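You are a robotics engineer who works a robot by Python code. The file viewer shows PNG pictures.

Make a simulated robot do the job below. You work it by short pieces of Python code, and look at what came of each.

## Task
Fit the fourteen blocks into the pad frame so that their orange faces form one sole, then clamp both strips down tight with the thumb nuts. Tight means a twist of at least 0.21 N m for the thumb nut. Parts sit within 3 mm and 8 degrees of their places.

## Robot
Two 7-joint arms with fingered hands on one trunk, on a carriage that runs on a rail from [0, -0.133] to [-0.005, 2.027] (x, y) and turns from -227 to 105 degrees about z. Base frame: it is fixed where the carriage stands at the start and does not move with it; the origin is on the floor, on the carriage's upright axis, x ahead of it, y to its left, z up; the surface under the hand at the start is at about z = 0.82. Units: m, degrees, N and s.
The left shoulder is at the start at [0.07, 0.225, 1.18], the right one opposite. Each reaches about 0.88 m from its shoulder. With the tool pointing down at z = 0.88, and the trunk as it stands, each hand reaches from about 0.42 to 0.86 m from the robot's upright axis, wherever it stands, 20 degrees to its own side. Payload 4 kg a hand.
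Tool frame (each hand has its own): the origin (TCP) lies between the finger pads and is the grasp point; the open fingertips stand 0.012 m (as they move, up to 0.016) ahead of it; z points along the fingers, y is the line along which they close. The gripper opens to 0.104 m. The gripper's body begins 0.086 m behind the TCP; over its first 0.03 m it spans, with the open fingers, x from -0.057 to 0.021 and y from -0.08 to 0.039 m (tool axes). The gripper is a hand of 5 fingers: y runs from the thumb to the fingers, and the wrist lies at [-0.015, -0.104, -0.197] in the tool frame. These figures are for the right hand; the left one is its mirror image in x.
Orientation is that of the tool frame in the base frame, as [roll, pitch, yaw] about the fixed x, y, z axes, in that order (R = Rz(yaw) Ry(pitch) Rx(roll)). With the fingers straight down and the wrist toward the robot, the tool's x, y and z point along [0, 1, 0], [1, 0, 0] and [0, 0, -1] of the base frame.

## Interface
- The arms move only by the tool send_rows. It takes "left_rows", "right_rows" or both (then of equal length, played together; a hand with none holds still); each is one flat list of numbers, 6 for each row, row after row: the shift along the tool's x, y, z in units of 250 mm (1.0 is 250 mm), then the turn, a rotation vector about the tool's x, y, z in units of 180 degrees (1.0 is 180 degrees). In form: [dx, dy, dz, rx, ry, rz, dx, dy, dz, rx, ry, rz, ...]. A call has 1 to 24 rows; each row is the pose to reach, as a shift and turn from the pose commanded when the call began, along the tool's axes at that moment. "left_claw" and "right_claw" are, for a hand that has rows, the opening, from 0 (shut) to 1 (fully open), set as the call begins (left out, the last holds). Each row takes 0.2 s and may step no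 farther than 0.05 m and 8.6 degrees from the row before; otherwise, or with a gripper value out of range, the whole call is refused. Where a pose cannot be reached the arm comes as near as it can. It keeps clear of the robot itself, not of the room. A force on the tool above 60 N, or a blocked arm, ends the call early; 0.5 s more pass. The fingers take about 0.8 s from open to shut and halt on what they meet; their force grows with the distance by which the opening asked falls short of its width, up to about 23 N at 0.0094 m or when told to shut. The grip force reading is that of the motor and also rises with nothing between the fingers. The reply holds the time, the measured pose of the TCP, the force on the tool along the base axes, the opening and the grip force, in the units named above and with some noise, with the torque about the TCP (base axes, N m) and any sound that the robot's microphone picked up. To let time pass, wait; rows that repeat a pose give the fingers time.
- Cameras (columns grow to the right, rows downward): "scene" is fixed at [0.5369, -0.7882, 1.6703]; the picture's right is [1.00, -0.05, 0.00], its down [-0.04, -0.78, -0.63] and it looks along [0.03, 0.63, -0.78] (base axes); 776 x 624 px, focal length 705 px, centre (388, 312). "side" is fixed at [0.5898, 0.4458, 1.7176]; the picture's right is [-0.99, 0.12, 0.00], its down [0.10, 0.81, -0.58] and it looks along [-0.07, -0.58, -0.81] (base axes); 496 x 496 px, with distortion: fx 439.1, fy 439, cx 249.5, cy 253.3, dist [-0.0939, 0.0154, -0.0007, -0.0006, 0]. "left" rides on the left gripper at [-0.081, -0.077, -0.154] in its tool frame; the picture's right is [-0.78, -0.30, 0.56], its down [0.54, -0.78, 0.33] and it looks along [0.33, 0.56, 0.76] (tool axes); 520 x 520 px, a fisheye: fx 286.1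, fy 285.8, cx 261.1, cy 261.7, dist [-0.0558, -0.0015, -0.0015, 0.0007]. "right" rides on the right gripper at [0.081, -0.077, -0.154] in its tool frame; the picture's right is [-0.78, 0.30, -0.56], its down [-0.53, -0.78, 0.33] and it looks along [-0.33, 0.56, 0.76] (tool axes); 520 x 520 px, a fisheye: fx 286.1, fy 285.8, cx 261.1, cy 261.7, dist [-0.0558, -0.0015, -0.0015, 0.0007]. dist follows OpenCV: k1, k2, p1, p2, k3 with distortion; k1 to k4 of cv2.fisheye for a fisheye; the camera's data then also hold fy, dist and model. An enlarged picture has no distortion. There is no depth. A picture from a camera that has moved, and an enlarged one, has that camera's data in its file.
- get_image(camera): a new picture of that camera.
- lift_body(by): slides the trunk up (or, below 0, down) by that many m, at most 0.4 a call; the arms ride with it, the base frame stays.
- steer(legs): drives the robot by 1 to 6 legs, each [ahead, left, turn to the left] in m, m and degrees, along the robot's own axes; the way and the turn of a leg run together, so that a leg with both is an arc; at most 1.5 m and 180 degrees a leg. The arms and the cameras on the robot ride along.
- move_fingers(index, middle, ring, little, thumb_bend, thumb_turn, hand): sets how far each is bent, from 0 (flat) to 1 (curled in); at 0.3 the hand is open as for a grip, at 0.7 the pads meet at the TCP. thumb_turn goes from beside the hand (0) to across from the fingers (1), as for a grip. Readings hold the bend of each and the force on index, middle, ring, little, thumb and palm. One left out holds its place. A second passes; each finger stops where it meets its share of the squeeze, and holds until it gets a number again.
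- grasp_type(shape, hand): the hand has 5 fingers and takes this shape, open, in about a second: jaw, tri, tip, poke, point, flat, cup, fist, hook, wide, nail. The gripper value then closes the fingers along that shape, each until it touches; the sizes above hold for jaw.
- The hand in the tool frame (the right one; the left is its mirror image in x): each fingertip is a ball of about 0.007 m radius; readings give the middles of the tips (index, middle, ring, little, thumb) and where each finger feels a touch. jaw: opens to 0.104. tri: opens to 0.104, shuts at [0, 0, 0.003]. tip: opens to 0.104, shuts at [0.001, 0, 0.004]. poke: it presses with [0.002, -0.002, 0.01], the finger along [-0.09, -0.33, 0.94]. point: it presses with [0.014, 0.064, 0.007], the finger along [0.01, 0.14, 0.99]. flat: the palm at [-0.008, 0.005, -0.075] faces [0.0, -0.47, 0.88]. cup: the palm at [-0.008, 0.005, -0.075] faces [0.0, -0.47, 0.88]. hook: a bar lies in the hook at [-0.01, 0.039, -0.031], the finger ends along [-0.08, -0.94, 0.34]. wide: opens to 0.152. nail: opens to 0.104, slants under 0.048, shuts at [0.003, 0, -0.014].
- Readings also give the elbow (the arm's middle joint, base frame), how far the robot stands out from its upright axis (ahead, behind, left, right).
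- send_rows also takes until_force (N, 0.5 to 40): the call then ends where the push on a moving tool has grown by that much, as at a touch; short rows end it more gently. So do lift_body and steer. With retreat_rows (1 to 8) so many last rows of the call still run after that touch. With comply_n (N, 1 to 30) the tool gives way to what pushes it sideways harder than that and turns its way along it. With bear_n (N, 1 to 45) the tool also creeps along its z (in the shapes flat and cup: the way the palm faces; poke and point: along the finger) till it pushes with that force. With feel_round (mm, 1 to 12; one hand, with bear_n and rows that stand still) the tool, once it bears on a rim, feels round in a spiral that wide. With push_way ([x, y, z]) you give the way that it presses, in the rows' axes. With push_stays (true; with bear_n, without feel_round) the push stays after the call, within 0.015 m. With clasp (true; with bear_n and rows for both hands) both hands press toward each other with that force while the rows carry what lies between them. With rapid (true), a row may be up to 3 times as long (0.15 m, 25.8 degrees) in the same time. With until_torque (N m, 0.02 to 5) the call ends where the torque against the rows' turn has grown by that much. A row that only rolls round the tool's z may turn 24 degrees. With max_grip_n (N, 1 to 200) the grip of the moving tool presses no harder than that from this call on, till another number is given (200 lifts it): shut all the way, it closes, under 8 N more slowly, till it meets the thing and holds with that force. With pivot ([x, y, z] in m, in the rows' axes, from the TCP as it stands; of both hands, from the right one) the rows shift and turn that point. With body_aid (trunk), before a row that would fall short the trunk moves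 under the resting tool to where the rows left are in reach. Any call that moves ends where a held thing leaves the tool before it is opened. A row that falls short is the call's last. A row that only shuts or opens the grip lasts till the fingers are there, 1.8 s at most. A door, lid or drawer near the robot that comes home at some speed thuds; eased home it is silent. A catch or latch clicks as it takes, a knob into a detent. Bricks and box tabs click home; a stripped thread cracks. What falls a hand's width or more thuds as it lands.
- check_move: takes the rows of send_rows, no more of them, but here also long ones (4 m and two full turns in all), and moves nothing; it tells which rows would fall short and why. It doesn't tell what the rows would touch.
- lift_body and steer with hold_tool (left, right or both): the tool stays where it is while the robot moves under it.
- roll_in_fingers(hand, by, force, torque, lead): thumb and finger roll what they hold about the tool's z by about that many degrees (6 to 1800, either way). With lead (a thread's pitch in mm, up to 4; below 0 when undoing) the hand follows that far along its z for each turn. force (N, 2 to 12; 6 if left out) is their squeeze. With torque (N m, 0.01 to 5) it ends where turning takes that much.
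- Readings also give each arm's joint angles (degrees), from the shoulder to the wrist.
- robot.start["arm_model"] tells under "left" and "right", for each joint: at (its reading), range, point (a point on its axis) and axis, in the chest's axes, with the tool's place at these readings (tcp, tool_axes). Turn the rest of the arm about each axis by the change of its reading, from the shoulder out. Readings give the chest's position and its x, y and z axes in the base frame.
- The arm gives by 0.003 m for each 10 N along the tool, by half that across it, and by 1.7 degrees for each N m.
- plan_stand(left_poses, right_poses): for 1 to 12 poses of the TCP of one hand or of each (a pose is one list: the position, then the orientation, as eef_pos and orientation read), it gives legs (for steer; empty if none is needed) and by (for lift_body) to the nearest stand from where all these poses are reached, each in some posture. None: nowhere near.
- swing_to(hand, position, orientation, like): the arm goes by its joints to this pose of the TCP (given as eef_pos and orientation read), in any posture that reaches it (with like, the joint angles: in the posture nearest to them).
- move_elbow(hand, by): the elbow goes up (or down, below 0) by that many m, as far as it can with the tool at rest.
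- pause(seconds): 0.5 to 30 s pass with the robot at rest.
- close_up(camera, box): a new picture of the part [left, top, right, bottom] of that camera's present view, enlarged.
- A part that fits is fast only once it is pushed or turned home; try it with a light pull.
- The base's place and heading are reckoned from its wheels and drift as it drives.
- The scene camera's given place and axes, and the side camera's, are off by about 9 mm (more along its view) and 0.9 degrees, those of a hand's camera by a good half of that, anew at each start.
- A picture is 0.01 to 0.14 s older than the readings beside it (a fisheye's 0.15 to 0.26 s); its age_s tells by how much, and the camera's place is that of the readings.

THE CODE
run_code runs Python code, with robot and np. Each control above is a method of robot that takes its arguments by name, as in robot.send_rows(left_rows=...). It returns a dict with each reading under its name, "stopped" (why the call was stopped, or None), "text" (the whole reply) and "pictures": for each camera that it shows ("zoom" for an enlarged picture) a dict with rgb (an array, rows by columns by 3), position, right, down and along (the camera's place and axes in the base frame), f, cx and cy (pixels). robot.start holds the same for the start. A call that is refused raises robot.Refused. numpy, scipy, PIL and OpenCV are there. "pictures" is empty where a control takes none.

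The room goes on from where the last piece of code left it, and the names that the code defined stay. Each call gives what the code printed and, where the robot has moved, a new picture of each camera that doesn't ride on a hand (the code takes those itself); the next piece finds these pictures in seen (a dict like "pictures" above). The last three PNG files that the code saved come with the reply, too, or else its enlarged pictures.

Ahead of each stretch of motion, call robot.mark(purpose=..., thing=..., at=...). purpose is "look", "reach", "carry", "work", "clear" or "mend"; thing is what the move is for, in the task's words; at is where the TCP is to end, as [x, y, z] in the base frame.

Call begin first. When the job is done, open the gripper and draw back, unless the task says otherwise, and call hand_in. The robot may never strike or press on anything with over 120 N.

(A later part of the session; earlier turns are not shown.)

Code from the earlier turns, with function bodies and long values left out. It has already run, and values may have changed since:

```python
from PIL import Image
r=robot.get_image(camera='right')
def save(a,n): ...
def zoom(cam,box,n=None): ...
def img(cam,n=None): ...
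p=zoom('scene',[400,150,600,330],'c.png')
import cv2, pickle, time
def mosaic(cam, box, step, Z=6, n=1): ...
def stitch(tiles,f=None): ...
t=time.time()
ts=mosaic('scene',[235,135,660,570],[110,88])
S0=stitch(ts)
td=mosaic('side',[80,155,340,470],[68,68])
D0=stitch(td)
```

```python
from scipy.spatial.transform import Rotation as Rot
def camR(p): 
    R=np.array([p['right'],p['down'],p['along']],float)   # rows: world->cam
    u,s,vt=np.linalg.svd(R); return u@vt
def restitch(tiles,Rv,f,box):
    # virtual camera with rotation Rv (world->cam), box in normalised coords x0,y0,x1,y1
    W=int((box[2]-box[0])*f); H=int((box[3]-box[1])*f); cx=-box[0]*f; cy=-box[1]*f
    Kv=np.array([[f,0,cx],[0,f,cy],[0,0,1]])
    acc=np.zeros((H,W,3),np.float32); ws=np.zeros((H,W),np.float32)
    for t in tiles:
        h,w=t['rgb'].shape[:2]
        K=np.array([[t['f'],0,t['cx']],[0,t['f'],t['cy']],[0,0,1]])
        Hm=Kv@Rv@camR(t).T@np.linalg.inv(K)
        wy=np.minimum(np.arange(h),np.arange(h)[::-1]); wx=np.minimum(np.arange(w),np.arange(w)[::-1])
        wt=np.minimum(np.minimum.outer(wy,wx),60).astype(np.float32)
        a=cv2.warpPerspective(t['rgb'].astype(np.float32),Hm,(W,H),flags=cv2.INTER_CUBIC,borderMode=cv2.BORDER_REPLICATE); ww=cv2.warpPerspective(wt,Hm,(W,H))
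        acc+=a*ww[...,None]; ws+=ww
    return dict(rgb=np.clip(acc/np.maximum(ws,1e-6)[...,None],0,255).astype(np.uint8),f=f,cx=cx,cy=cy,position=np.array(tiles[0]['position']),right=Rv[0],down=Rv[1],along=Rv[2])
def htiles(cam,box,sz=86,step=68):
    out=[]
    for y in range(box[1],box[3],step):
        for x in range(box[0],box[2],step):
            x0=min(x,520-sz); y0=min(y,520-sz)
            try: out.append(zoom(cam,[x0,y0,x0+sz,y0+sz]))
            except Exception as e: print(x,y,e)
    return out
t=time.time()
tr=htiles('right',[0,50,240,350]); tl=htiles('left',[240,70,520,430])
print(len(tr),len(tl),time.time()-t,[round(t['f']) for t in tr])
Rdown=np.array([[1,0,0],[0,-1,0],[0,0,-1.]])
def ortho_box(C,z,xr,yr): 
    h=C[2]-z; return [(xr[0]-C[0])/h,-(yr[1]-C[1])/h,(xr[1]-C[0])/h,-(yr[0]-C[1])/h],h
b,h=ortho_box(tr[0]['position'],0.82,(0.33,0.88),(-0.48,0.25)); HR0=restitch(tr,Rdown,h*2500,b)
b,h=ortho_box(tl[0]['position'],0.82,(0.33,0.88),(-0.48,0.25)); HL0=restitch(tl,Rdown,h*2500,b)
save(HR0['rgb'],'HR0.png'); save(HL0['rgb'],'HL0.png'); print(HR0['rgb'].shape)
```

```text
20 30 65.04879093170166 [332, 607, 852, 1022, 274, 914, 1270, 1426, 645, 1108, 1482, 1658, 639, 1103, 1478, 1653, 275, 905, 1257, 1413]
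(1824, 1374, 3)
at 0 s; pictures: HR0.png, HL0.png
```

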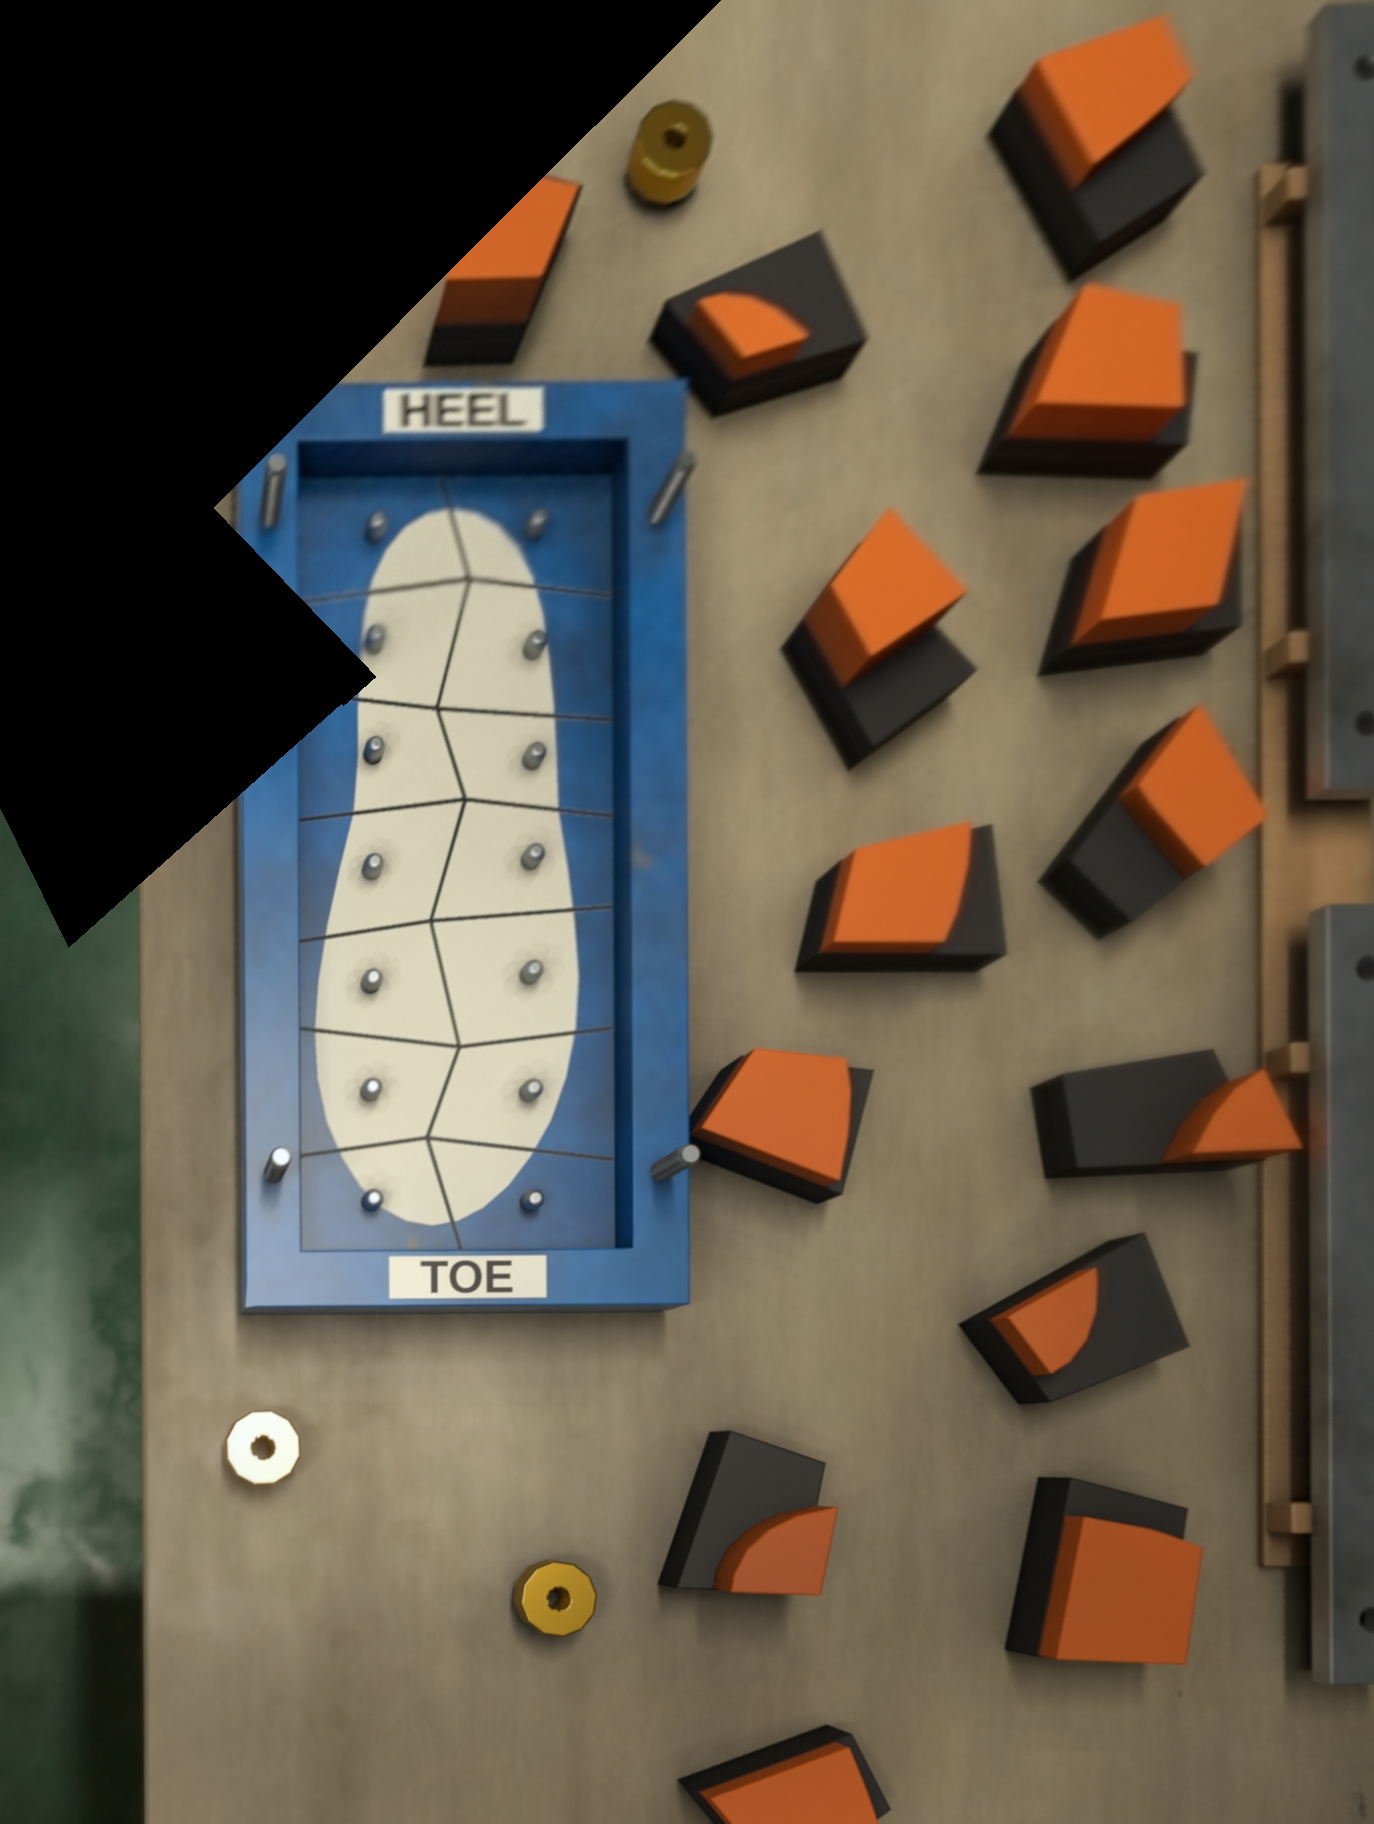

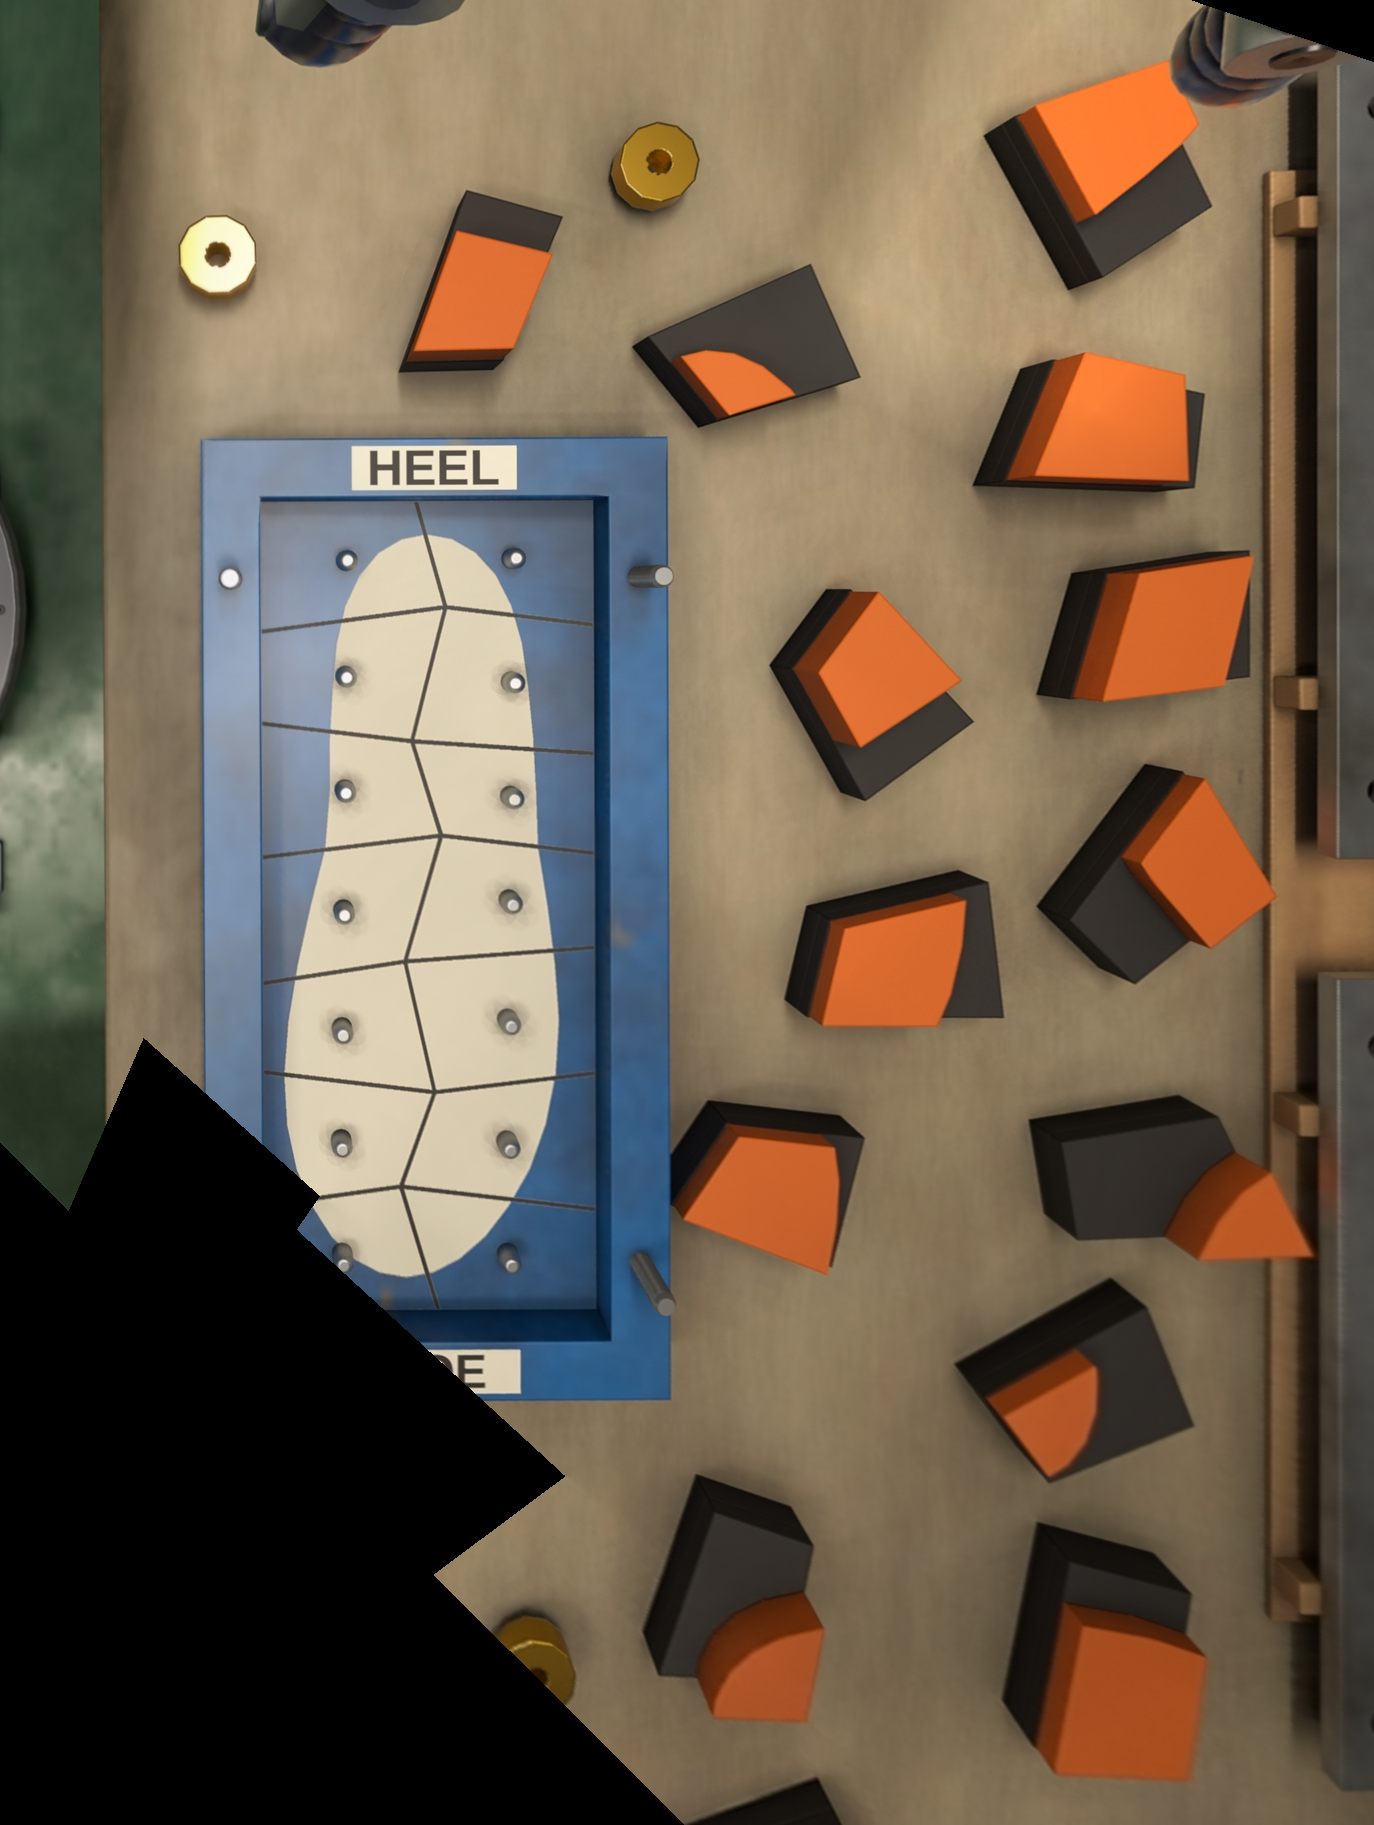

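```python
from scipy.optimize import least_squares
raw={
'FO1':dict(S=(239,375),D=(1371,1121),L=(202,439)),
'FO2':dict(S=(667,359),D=(913,1176),R=(687,380),L=(667,437)),
'FO3':dict(S=(734,1114),D=(834,435),R=(689,1303),L=(670,1399)),
'FO4':dict(S=(209,1139),D=(1211,397),R=(245,1306)),
'FI1':dict(S=(292,410),D=(1305,1075),R=(298,440),L=(260,497)),
'FI2':dict(S=(616,398),D=(965,1115),R=(628,438),L=(609,496)),
'FI3':dict(S=(663,1061),D=(887,467),R=(633,1247),L=(611,1341)),
'FI4':dict(S=(276,1081),D=(1172,438),R=(301,1251)),
'V1':dict(S=(476,511),D=(1101,1020),R=(469,579),L=(445,607)),
'V2':dict(S=(446,610),D=(1114,901),R=(437,708),L=(412,741)),
'V3':dict(S=(475,682),R=(465,799),L=(441,835)),
'V4':dict(R=(431,920),L=(405,961)),
'V5':dict(R=(459,1046),L=(435,1092)),
'V6':dict(D=(1068,559),R=(428,1137),L=(402,1186)),
'T1':dict(S=(257,419),D=(1322,969),R=(277,462),L=(230,578)),
'T2':dict(S=(647,404),D=(926,1016),R=(688,459),L=(664,575)),
'T3':dict(S=(691,942),D=(865,486),R=(691,1154),L=(667,1306)),
'T4':dict(S=(238,963),D=(1209,451),R=(281,1157)),
'N1':dict(S=(261,274),D=(1392,1319),L=(218,254)),
'N2':dict(S=(654,205),D=(942,1475),R=(675,137),L=(659,161)),
'N3':dict(S=(231,1306),D=(1174,326),R=(263,1447)),
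'N4':dict(S=(609,1465),D=(913,256),R=(559,1598)),
'H1':dict(S=(1261,143),D=(161,1616)),'H2':dict(S=(1386,578),D=(206,945)),'H3':dict(S=(1444,775),D=(219,742)),'H4':dict(S=(1634,1424),D=(249,292)),
'SA1':dict(S=(1214,108),D=(211,1689)),'SA2':dict(S=(1287,105),D=(107,1701)),'SA3':dict(S=(1441,627),D=(169,894)),'SA4':dict(S=(1356,630),D=(252,886)),
'SB1':dict(S=(1385,724),D=(259,790)),'SB2':dict(S=(1472,720),D=(178,798)),'SB3':dict(S=(1707,1499),D=(217,258)),'SB4':dict(S=(1603,1504),D=(287,252)),
}
oc={
'A':([(465,225),(549,235),(517,292),(430,297)],[(1159,1332),(1059,1322),(1085,1226),(1182,1212)],[(457,231),(551,254),(513,349),(414,350)],[None,(582,185),(541,277),(447,279)]),
'B':([(674,305),(720,341),(778,324)],[(909,1253),(857,1203),(792,1231)],[(681,356),(729,415),(795,395)],[(697,300),(744,357),(811,335)]),
'C':([(962,149),(1069,119),(1102,154),(1025,208)],[(552,1560),(406,1630),(374,1562),(486,1451)],[(1035,105),None,(1199,124),(1096,214)],[(1039,58),(1166,15),(1194,74),(1094,163)]),
'D':([(1024,282),(1115,292),(1133,356),(994,358)],[(506,1298),(404,1287),(402,1187),(556,1173)],[(1085,352),(1185,375),(1189,480),(1035,476)],[(1087,283),(1181,304),(1184,406),(1033,402)]),
'E':([(1103,419),(1204,404),(1197,492),(1087,507)],[(451,1098),(338,1126),(370,1008),(486,982)],[(1137,570),(1253,557),(1225,685),(1104,701)],[(1137,495),(1247,478),(1218,603),(1101,620)]),
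'F':([(861,434),(945,491),(858,540),(812,492)],[(709,1048),(626,980),(717,915),(760,973)],[(878,592),(961,680),(860,746),(819,675)],[(891,508),(968,594),(870,655),(831,586)]),
'G':([(1206,569),(1297,654),(1240,695),(1158,633)],[(381,936),(318,845),(380,799),(443,860)],[(1203,778),(1276,897),(1211,948),(1141,866)],[(1200,705),(1268,816),(1204,868),(1137,790)]),
'H':([(873,694),(990,668),(977,768),(860,771)],[(713,776),(603,809),(626,713),(728,703)],[(842,930),(966,900),(940,1025),(822,1025)],[(855,849),(972,821),(949,940),(834,940)]),
'I':([(782,868),(886,873),(892,987),(732,943)],[(795,616),(712,617),(712,529),(837,554)],[(735,1137),(835,1149),(829,1273),(684,1220)],[(754,1049),(846,1058),(840,1180),(702,1129)]),
'J':([(1337,860),(1395,928),(1277,937)],[(342,640),(308,581),(405,569)],[(1270,1173),(1315,1256),(1200,1259)],[(1263,1068),(1303,1148),(1190,1150)]),
'K':([(1107,1110),(1201,1057),(1168,1166)],[(561,453),(485,491),(522,417)],[(1000,1417),(1098,1368),(1050,1478)],[(1005,1317),(1097,1268),(1052,1373)]),
'L':([(925,1312),(916,1413),(804,1413)],[(705,310),(715,252),(788,247)],[(824,1629),(807,1720),(714,1717)],[(837,1507),(821,1594),(731,1592)]),
'M':([(1239,1318),(1392,1344),(1401,1482),(1233,1483)],[(494,329),(395,319),(410,246),(516,240)],[(1084,1622),(1207,1660),(1191,1780),(1057,1773)],[(1085,1517),(1203,1547),(1186,1663),(1058,1659)]),
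'N':([(809,1683),(986,1608),(1042,1715),(932,1808)],[(788,135),(681,175),(653,129),(719,89)],[None]*4,[None]*4),
}
for b,ls in oc.items():
    for i in range(len(ls[0])):
        raw[f'o{b}{i}']={k:l[i] for k,l in zip('SDLR',ls) if l[i] is not None}
sc=2755/1932
obs0=[]
for n,d in raw.items():
    for k,uv in d.items():
        uv=np.array(uv,float)
        if k=='S': uv=(uv+0.0)*sc
        obs0.append((n,k,uv))
V0={'S':S0,'D':D0,'L':HL0,'R':HR0}
def mkcam(p,d=np.zeros(6)):
    # d: world shift, world rotvec
    R=camR(p)@Rot.from_rotvec(d[3:]).as_matrix().T
    return dict(C=np.array(p['position'])+d[:3],R=R,f=p['f'],cx=p['cx'],cy=p['cy'],rgb=p.get('rgb'))
def proj(c,X):
    Y=(np.asarray(X)-c['C'])@c['R'].T
    return np.stack([c['f']*Y[...,0]/Y[...,2]+c['cx'],c['f']*Y[...,1]/Y[...,2]+c['cy']],-1)
def ray(c,uv):
    uv=np.asarray(uv,float); d=np.stack([(uv[...,0]-c['cx'])/c['f'],(uv[...,1]-c['cy'])/c['f'],np.ones(uv.shape[:-1])],-1)@c['R']
    return d/np.linalg.norm(d,axis=-1,keepdims=True)
def onz(c,uv,z):
    d=ray(c,uv); t=(z-c['C'][2])/d[...,2]; return c['C']+d*t[...,None]
def tri(cs,uvs):
    A=np.zeros((3,3)); b=np.zeros(3)
    for c,uv in zip(cs,uvs):
        d=ray(c,uv); M=np.eye(3)-np.outer(d,d); A+=M; b+=M@c['C']
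    return np.linalg.solve(A,b)
names=list(raw); ix={n:i for i,n in enumerate(names)}
c0={k:mkcam(v) for k,v in V0.items()}
X0=np.array([tri([c0[k] for n2,k,uv in obs0 if n2==n],[uv for n2,k,uv in obs0 if n2==n]) for n in names])
keys='SDLR'
sig={'S':(.006,.009),'D':(.006,.009),'L':(.003,.005),'R':(.003,.005)}
def res(x):
    cs={k:mkcam(V0[k],x[6*i:6*i+6]) for i,k in enumerate(keys)}
    X=x[24:].reshape(-1,3); r=[]
    for k in keys:
        o=[(ix[n],uv) for n,kk,uv in obs0 if kk==k]
        r.append(((proj(cs[k],X[[a for a,b in o]])-np.array([b for a,b in o]))/1.0).ravel())
    for i,k in enumerate(keys):
        r.append(x[6*i:6*i+3]/sig[k][0]); r.append(x[6*i+3:6*i+6]/sig[k][1])
    z=[X[ix[n],2] for n in ['FO1','FO2','FO3','FO4','FI1','FI2','FI3','FI4']]
    r.append((np.array(z)-np.mean(z))/0.0002)
    z=[X[ix[n],2] for n in ['N1','N2','N3','N4']]; r.append((np.array(z)-np.mean(z))/0.0003)
    z=[X[ix[n],2] for n in ['H1','H2','H3','H4']]; r.append((np.array(z)-np.mean(z))/0.0003)
    return np.concatenate(r)
s=least_squares(res,np.r_[np.zeros(24),X0.ravel()],loss='soft_l1',x_scale=0.001)
print(np.round(s.x[:24].reshape(4,6)*[1000,1000,1000,57.3,57.3,57.3],2)); print(np.sqrt(np.mean(s.fun**2)),np.abs(s.fun).max())
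P={n:s.x[24:].reshape(-1,3)[ix[n]] for n in names}
CAM={k:mkcam(V0[k],s.x[6*i:6*i+6]) for i,k in enumerate(keys)}
for n in names: print(n,np.round(P[n]*1000,1))
```

```text
[[ -0.93   4.58  -0.95  -0.07  -0.06  -0.29]
 [ -2.4   -4.35   3.24  -0.49  -0.27   0.08]
 [  8.39   2.41 -14.58  -0.25   0.14   0.12]
 [ -2.78  -2.48   4.29  -0.34   0.16   0.04]]
0.8552417666949597 4.860867592186075
FO1 [420.   69.2 846.5]
FO2 [589.   70.2 846.5]
FO3 [ 591.2 -279.6  846.5]
FO4 [ 422.2 -280.6  846.5]
FI1 [441.2  48.3 846.5]
FI2 [567.7  48.8 846.5]
FI3 [ 569.6 -258.3  846.6]
FI4 [ 443.2 -259.6  846.5]
V1 [511.5   8.1 828.5]
V2 [499.2 -42.6 828.6]
V3 [510.  -78.3 828.5]
V4 [ 496.6 -126.1  828.9]
V5 [ 507.9 -175.8  828.9]
V6 [ 495.6 -211.7  829. ]
T1 [431.   18.7 872.2]
T2 [578.5  19.8 872. ]
T3 [ 580.3 -229.2  872.1]
T4 [ 432.6 -230.1  871.9]
N1 [425.3 139.6 835.3]
N2 [589.4 174.3 835.2]
N3 [ 430.1 -334.5  835.1]
N4 [ 545.9 -393.7  835. ]
H1 [849.  191.1 844.3]
H2 [850.7 -58.  844.5]
H3 [ 851.9 -151.5  844.5]
H4 [ 854.5 -400.4  844.6]
SA1 [832.4 215.7 843.5]
SA2 [864.6 215.5 844. ]
SA3 [866.1 -82.7 844.2]
SA4 [834.6 -82.4 844. ]
SB1 [ 835.8 -127.   843.8]
SB2 [ 867.3 -127.   844.1]
SB3 [ 870.3 -424.9  843.8]
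SB4 [ 839.  -424.9  843.9]
oA0 [510.3 141.4 856.8]
oA1 [544.2 133.6 856.7]
oA2 [530.5 100.2 856.5]
oA3 [495.6  99.4 856.4]
oB0 [593.2  99.3 847.8]
oB1 [610.5  78.1 847.5]
oB2 [634.3  85.8 848.3]
oC0 [720.6 189.9 847.8]
oC1 [768.4 206.2 847.8]
oC2 [779.2 183.3 848. ]
oC3 [742.4 151.  847.5]
oD0 [734.8 100.1 853.4]
oD1 [770.2  92.  853.6]
oD2 [771.7  54.6 853.6]
oD3 [716.8  56.  853.7]
oE0 [754.9  22.  852.6]
oE1 [795.4  27.7 853.1]
oE2 [785.1 -18.6 853.1]
oE3 [742.2 -24.4 852.8]
oF0 [660.1  14.6 856.4]
oF1 [689.2 -16.9 856.5]
oF2 [653.7 -40.1 856.5]
oF3 [639.  -14.3 856. ]
oG0 [783.5 -52.6 846.9]
oG1 [809.3 -95.7 847.5]
oG2 [ 785.3 -114.3  847.6]
oG3 [760.3 -84.2 847.2]
oH0 [ 652.8 -107.9  848.3]
oH1 [696.9 -97.3 848.1]
oH2 [ 687.  -142.5  848.4]
oH3 [ 645.1 -142.4  848.1]
oI0 [ 614.6 -183.1  847.8]
oI1 [ 649.8 -187.   848. ]
oI2 [ 647.6 -233.2  847.3]
oI3 [ 595.2 -213.4  847.8]
oJ0 [ 803.9 -192.1  851.9]
oJ1 [ 817.6 -222.3  853.7]
oJ2 [ 777.3 -223.7  853.2]
oK0 [ 711.4 -284.7  847. ]
oK1 [ 745.2 -266.4  848. ]
oK2 [ 728.1 -306.5  848. ]
oL0 [ 644.2 -356.9  853. ]
oL1 [ 638.  -390.   853.1]
oL2 [ 604.4 -388.7  853.6]
oM0 [ 741.4 -360.6  847.1]
oM1 [ 786.  -372.3  848. ]
oM2 [ 779.8 -416.7  847.8]
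oM3 [ 730.6 -414.7  848. ]
oN0 [ 599.4 -468.7  848. ]
oN1 [ 652.2 -448.9  847.1]
oN2 [ 664.1 -481.2  847.9]
oN3 [ 630.4 -505.4  847.6]
at 0 s; pictures: none, as the robot has not moved
```

```python
from scipy import ndimage as ndi
zf=0.8287
cl,cr=CAM['L'],CAM['R']
Lw=[(263,631),(262,723),(264,857),(265,982),(265,1072)]
Rw=[(591,624),(592,752),(594,852),(594,947),(595,1073),(595,1208)]
Lp=[onz(cl,p,zf) for p in Lw]+[onz(cr,(302,1155),zf)]
Rp=[onz(cl,p,zf) for p in Rw]
top=onz(cl,(417,502),zf); bot=onz(cl,(439,1307),zf)
FC=np.mean([P[f'FI{i}'] for i in (1,2,3,4)],0)
ev=(P['FI1']+P['FI2']-P['FI3']-P['FI4']); fa=np.arctan2(ev[1],ev[0])-np.pi/2
print(FC,np.degrees(fa))
def R2(a): return np.array([[np.cos(a),-np.sin(a)],[np.sin(a),np.cos(a)]])
def tof(X): return (np.asarray(X)[...,:2]-FC[:2])@R2(fa)
print('L',np.round(tof(Lp)*1000,1).tolist()); print('R',np.round(tof(Rp)*1000,1).tolist()); print(np.round(tof([top,bot])*1000,1))
print('V',np.round(tof([P[f'V{i}'] for i in range(1,7)])*1000,1).tolist())
print('FI',np.round(tof([P[f'FI{i}'] for i in range(1,5)])*1000,1).tolist())
print('T',np.round(tof([P[f'T{i}'] for i in range(1,5)])*1000,1).tolist())
pinsL=[(347,560),(346,676),(346,792),(344,913),(343,1034),(342,1150),(344,1265),(516,557),(516,682),(516,799),(514,903),(512,1025),(511,1150),(512,1265)]
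pinsR=[(379,520),(376,633),(376,743),(375,859),(373,976),(373,1086),(374,1197),(540,517),(538,638),(538,750),(536,852),(535,967),(534,1087),(535,1197)]
pins=np.array([tri([cl,cr],[a,b]) for a,b in zip(pinsL,pinsR)])
print(np.round(np.c_[tof(pins),pins[:,2]]*1000,1))
# black base corners
cs,cd=CAM['S'],CAM['D']
def T2(s_,d_): return np.round(tri([cs,cd],[np.array(s_)*sc,d_])*1000,1)
print('black tops',T2((1061,783),(554,732)),T2((1026,676),(569,838)),T2((792,259),(777,1382)),T2((847,326),(715,1272)),T2((1266,1031),(431,546)),T2((1345,1143),(388,463)))
print('bottoms',np.round(tri([cs,cl],[np.array((855,820))*sc,(785,999)])*1000,1),np.round(tri([cs,cl],[np.array((986,420))*sc,(974,485)])*1000,1),np.round(tri([cs,cl],[np.array((1076,566))*sc,(1037,694)])*1000,1))
p=zoom('left',[370,265,420,315],'a.png'); p=zoom('scene',[365,335,415,385],'b.png'); p=zoom('scene',[355,460,405,505],'c.png')
```

```text
[ 0.5054142  -0.10521977  0.84653087] 0.3625182803505372
L [[-62.3, 104.6], [-62.9, 69.7], [-62.3, 18.8], [-62.1, -28.7], [-62.3, -62.9], [-60.3, -113.1]]
R [[62.0, 106.8], [62.2, 58.2], [62.8, 20.3], [62.7, -15.8], [63.0, -63.7], [62.8, -115.0]]
[[  -3.8  153.3]
 [   3.5 -152.6]]
V [[6.8, 113.3], [-5.8, 62.7], [4.7, 26.9], [-8.9, -20.8], [2.1, -70.6], [-10.5, -106.4]]
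FI [[-63.3, 153.9], [63.3, 153.6], [63.2, -153.5], [-63.2, -154.0]]
T [[-73.6, 124.4], [73.9, 124.6], [74.1, -124.4], [-73.6, -124.4]]
[[-3.050e+01  1.312e+02  8.361e+02]
 [-3.140e+01  8.790e+01  8.353e+02]
 [-3.170e+01  4.480e+01  8.361e+02]
 [-3.250e+01 -3.000e-01  8.364e+02]
 [-3.320e+01 -4.560e+01  8.361e+02]
 [-3.370e+01 -8.860e+01  8.369e+02]
 [-3.320e+01 -1.316e+02  8.366e+02]
 [ 3.220e+01  1.321e+02  8.357e+02]
 [ 3.180e+01  8.550e+01  8.354e+02]
 [ 3.160e+01  4.190e+01  8.357e+02]
 [ 3.090e+01  2.800e+00  8.347e+02]
 [ 2.990e+01 -4.250e+01  8.360e+02]
 [ 2.930e+01 -8.910e+01  8.361e+02]
 [ 2.940e+01 -1.320e+02  8.364e+02]]
black tops [ 717.5 -143.7  838.3] [712.  -92.9 837.4] [644.  135.9 837.3] [663.1  93.9 838.2] [ 771.  -249.2  834.9] [ 789.  -295.3  838.2]
bottoms [ 644.8 -143.1  820.5] [716.7  55.7 820.3] [741.5 -24.9 820.4]
at 0 s; pictures: a.png, b.png, c.png
```

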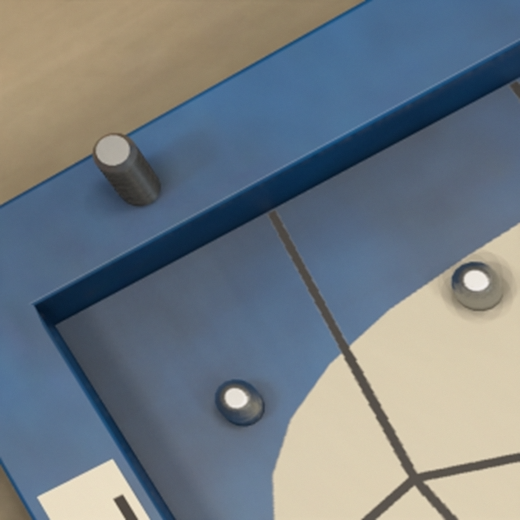

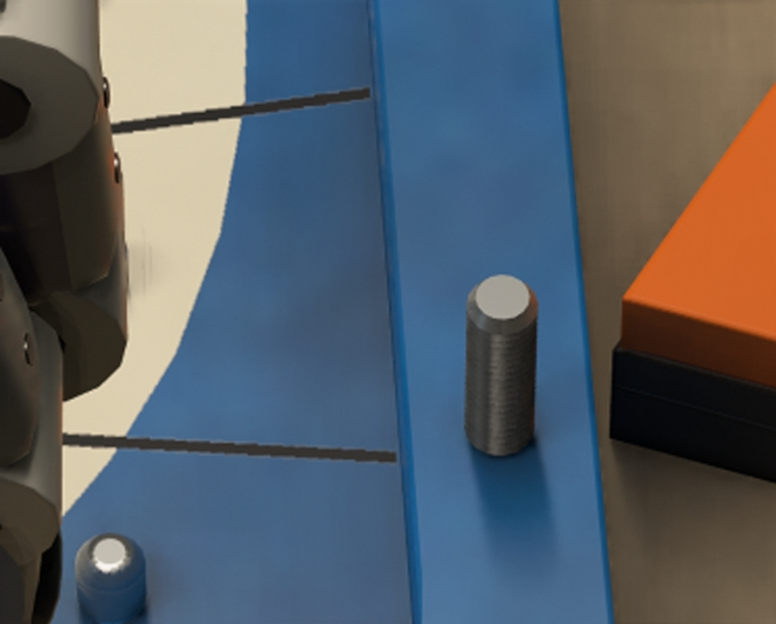

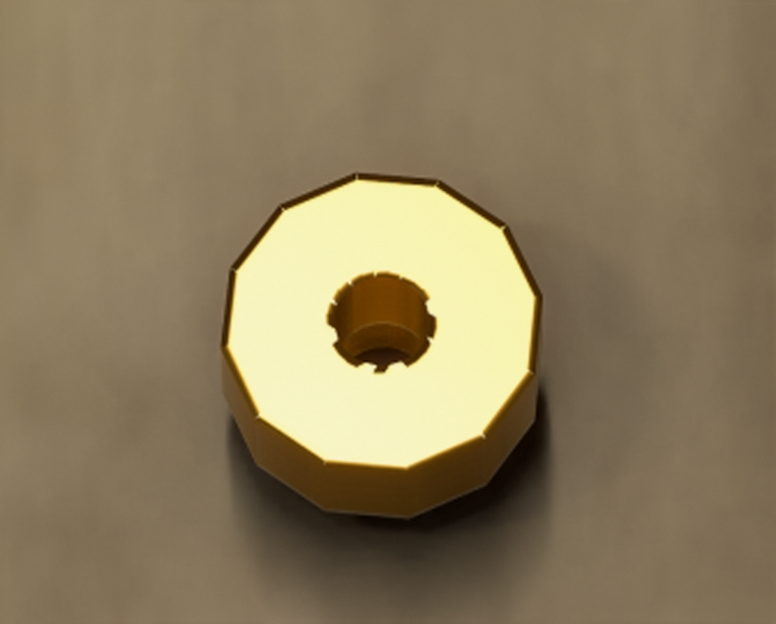

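```python
try:
    import shapely; print('shapely',shapely.__version__)
except Exception as e: print(e)
try:
    import matplotlib; print('mpl')
except Exception as e: print(e)
HW,HLn=0.0632,0.1537
Vf=np.vstack([tof(top),tof([P[f'V{i}'] for i in range(1,7)]),tof(bot)]); Vf[0,1]=HLn; Vf[7,1]=-HLn
def ext(v,p,u): return v+(p-v)*(u-v[0])/(p[0]-v[0])
Lf=np.array([[-HW,HLn]]+[ext(Vf[i+1],tof(Lp[i]),-HW) for i in range(6)]+[[-HW,-HLn]])
Rf=np.array([[HW,HLn]]+[ext(Vf[i+1],tof(Rp[i]),HW) for i in range(6)]+[[HW,-HLn]])
# cells: vertices order: centre-heel, centre-toe, outer-toe, outer-heel
cells={}
for r_ in range(7):
    cells[f'L{r_+1}']=np.array([Vf[r_],Vf[r_+1],Lf[r_+1],Lf[r_]])
    cells[f'R{r_+1}']=np.array([Vf[r_],Vf[r_+1],Rf[r_+1],Rf[r_]])
def fromf(q,z):
    q=np.asarray(q); xy=q@R2(fa).T+FC[:2]; return np.concatenate([xy,np.full(xy.shape[:-1]+(1,),z)],-1)
def sample(im,uv):
    uv=np.asarray(uv,np.float32); sh=uv.shape[:-1]
    m=uv.reshape(-1,sh[-1],2) if uv.ndim>2 else uv[None]
    o=cv2.remap(im,m[...,0],m[...,1],cv2.INTER_LINEAR,borderMode=cv2.BORDER_REPLICATE)
    return o.reshape(sh+o.shape[2:])
# sole outline from ortho views of the floor
g=0.0002; uu,vv=np.meshgrid(np.arange(-0.07,0.07,g),np.arange(0.16,-0.16,-g))
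G=fromf(np.stack([uu,vv],-1),zf)
oL=sample(cl['rgb'],proj(cl,G)); oR=sample(cr['rgb'],proj(cr,G))
o=np.where((vv<-0.08)[...,None]&(uu<0)[...,None],oR,oL)
m=((o[...,0].astype(int)-o[...,2])>-5)&(o[...,0]>150)
m=ndi.binary_fill_holes(ndi.binary_closing(m,iterations=8)); lab,n=ndi.label(m); m=lab==lab[800,350]
cnt=max(cv2.findContours(m.astype(np.uint8),cv2.RETR_EXTERNAL,cv2.CHAIN_APPROX_NONE)[0],key=len)[:,0]
sole=np.c_[-0.07+cnt[:,0]*g,0.16-cnt[:,1]*g]
sole=ndi.gaussian_filter1d(sole,6,axis=0,mode='wrap')[::5]
def area(p): return 0.5*np.sum(p[:,0]*np.roll(p[:,1],-1)-np.roll(p[:,0],-1)*p[:,1])
def clip(sub,cp):
    if area(cp)<0: cp=cp[::-1]
    out=list(sub)
    for a,b in zip(cp,np.roll(cp,-1,0)):
        inp=out; out=[]; e=b-a
        f=lambda p:e[0]*(p[1]-a[1])-e[1]*(p[0]-a[0])
        for p,q in zip(inp,inp[1:]+inp[:1]):
            fp,fq=f(p),f(q)
            if fp>=0: out.append(p)
            if fp*fq<0: out.append(p+(q-p)*fp/(fp-fq))
    return np.array(out)
def inset(p,d):
    s=np.sign(area(p)); n=len(p); d=np.broadcast_to(d,(n,)); Ls=[]
    for i in range(n):
        e=p[(i+1)%n]-p[i]; e/=np.linalg.norm(e); nn=s*np.array([-e[1],e[0]]); Ls.append((nn,nn@p[i]+d[i]))
    return np.array([np.linalg.solve(np.array([Ls[i-1][0],Ls[i][0]]),[Ls[i-1][1],Ls[i][1]]) for i in range(n)])
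def simp(p,e=0.00025): 
    q=cv2.approxPolyDP((p*1e4).astype(np.float32)[:,None],e*1e4,True)[:,0]/1e4
    q=q.astype(float)
    return q if area(q)>0 else q[::-1]
org={k:simp(clip(sole,inset(c,0.0006))) for k,c in cells.items()}
def kabsch(A,B):
    a,b=A.mean(0),B.mean(0); H=(A-a).T@(B-b); th=np.arctan2(H[0,1]-H[1,0],H[0,0]+H[1,1]); t=b-R2(th)@a
    return th,t,np.sqrt(np.mean(np.sum((A@R2(th).T+t-B)**2,1)))
def corners(p,k):
    e1=p-np.roll(p,1,0); e2=np.roll(p,-1,0)-p
    a=np.arctan2(e1[:,0]*e2[:,1]-e1[:,1]*e2[:,0],np.sum(e1*e2,1))
    return p[np.sort(np.argsort(-a)[:k])]
BL={}
for b in oc:
    k=len(oc[b][0]); Q=np.array([P[f'o{b}{i}'] for i in range(k)]); q=Q[:,:2]
    if area(q)<0: q=q[::-1]
    rs=[]
    for cn,p in org.items():
        if (k==3)!=(cn[1] in '17'): continue
        c=corners(p,k)
        for sft in range(k):
            th,t,e=kabsch(np.roll(c,sft,0),q); rs.append((e,cn,th,t))
    rs.sort(key=lambda x:x[0])
    print(b,[(r[1],round(r[0]*1000,2),round(np.degrees(r[2]))) for r in rs[:3]],round(Q[:,2].mean()*1000-820.4,1))
    BL[b]=dict(cell=rs[0][1],th=rs[0][2],t=rs[0][3],h=Q[:,2].mean()-0.8204)
print({k:len(v) for k,v in org.items()})
```

```text
No module named 'shapely'
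No module named 'matplotlib'
A [('R3', np.float64(0.55), 75), ('L2', np.float64(3.51), 171), ('L3', np.float64(4.3), -107)] 36.2
B [('R1', np.float64(0.18), 25), ('L7', np.float64(5.13), -165), ('L1', np.float64(5.25), -66)] 27.5
C [('R2', np.float64(0.37), -57), ('L2', np.float64(5.11), 125), ('L3', np.float64(5.31), -65)] 27.4
D [('R4', np.float64(0.54), -6), ('L5', np.float64(4.17), -101), ('L6', np.float64(4.95), 82)] 33.1
E [('L4', np.float64(0.42), -180), ('L4', np.float64(1.28), 0), ('R6', np.float64(3.9), -174)] 32.5
F [('L3', np.float64(0.67), 127), ('R3', np.float64(3.89), -52), ('L6', np.float64(5.51), -139)] 35.9
G [('L2', np.float64(0.69), 45), ('R3', np.float64(3.16), -52), ('R6', np.float64(4.98), 50)] 26.9
H [('R6', np.float64(0.68), 7), ('R3', np.float64(4.1), -95), ('L4', np.float64(4.76), -179)] 27.8
I [('L6', np.float64(0.45), 166), ('L5', np.float64(2.99), -17), ('L3', np.float64(4.68), 72)] 27.3
J [('R7', np.float64(0.15), -172), ('L1', np.float64(3.14), 2), ('R7', np.float64(4.86), 68)] 32.5
K [('L1', np.float64(0.36), -158), ('R7', np.float64(3.08), 28), ('L7', np.float64(5.16), 104)] 27.3
L [('L7', np.float64(0.55), -109), ('L1', np.float64(4.4), -11), ('R1', np.float64(4.58), 81)] 32.8
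M [('R5', np.float64(0.49), 75), ('L5', np.float64(3.98), -101), ('R5', np.float64(4.01), 165)] 27.3
N [('L5', np.float64(0.8), -153), ('L6', np.float64(2.85), 30), ('L2', np.float64(4.21), 125)] 27.2
{'L1': 9, 'R1': 9, 'L2': 7, 'R2': 8, 'L3': 6, 'R3': 6, 'L4': 6, 'R4': 6, 'L5': 6, 'R5': 7, 'L6': 7, 'R6': 7, 'L7': 13, 'R7': 8}
at 0 s; pictures: none, as the robot has not moved
```

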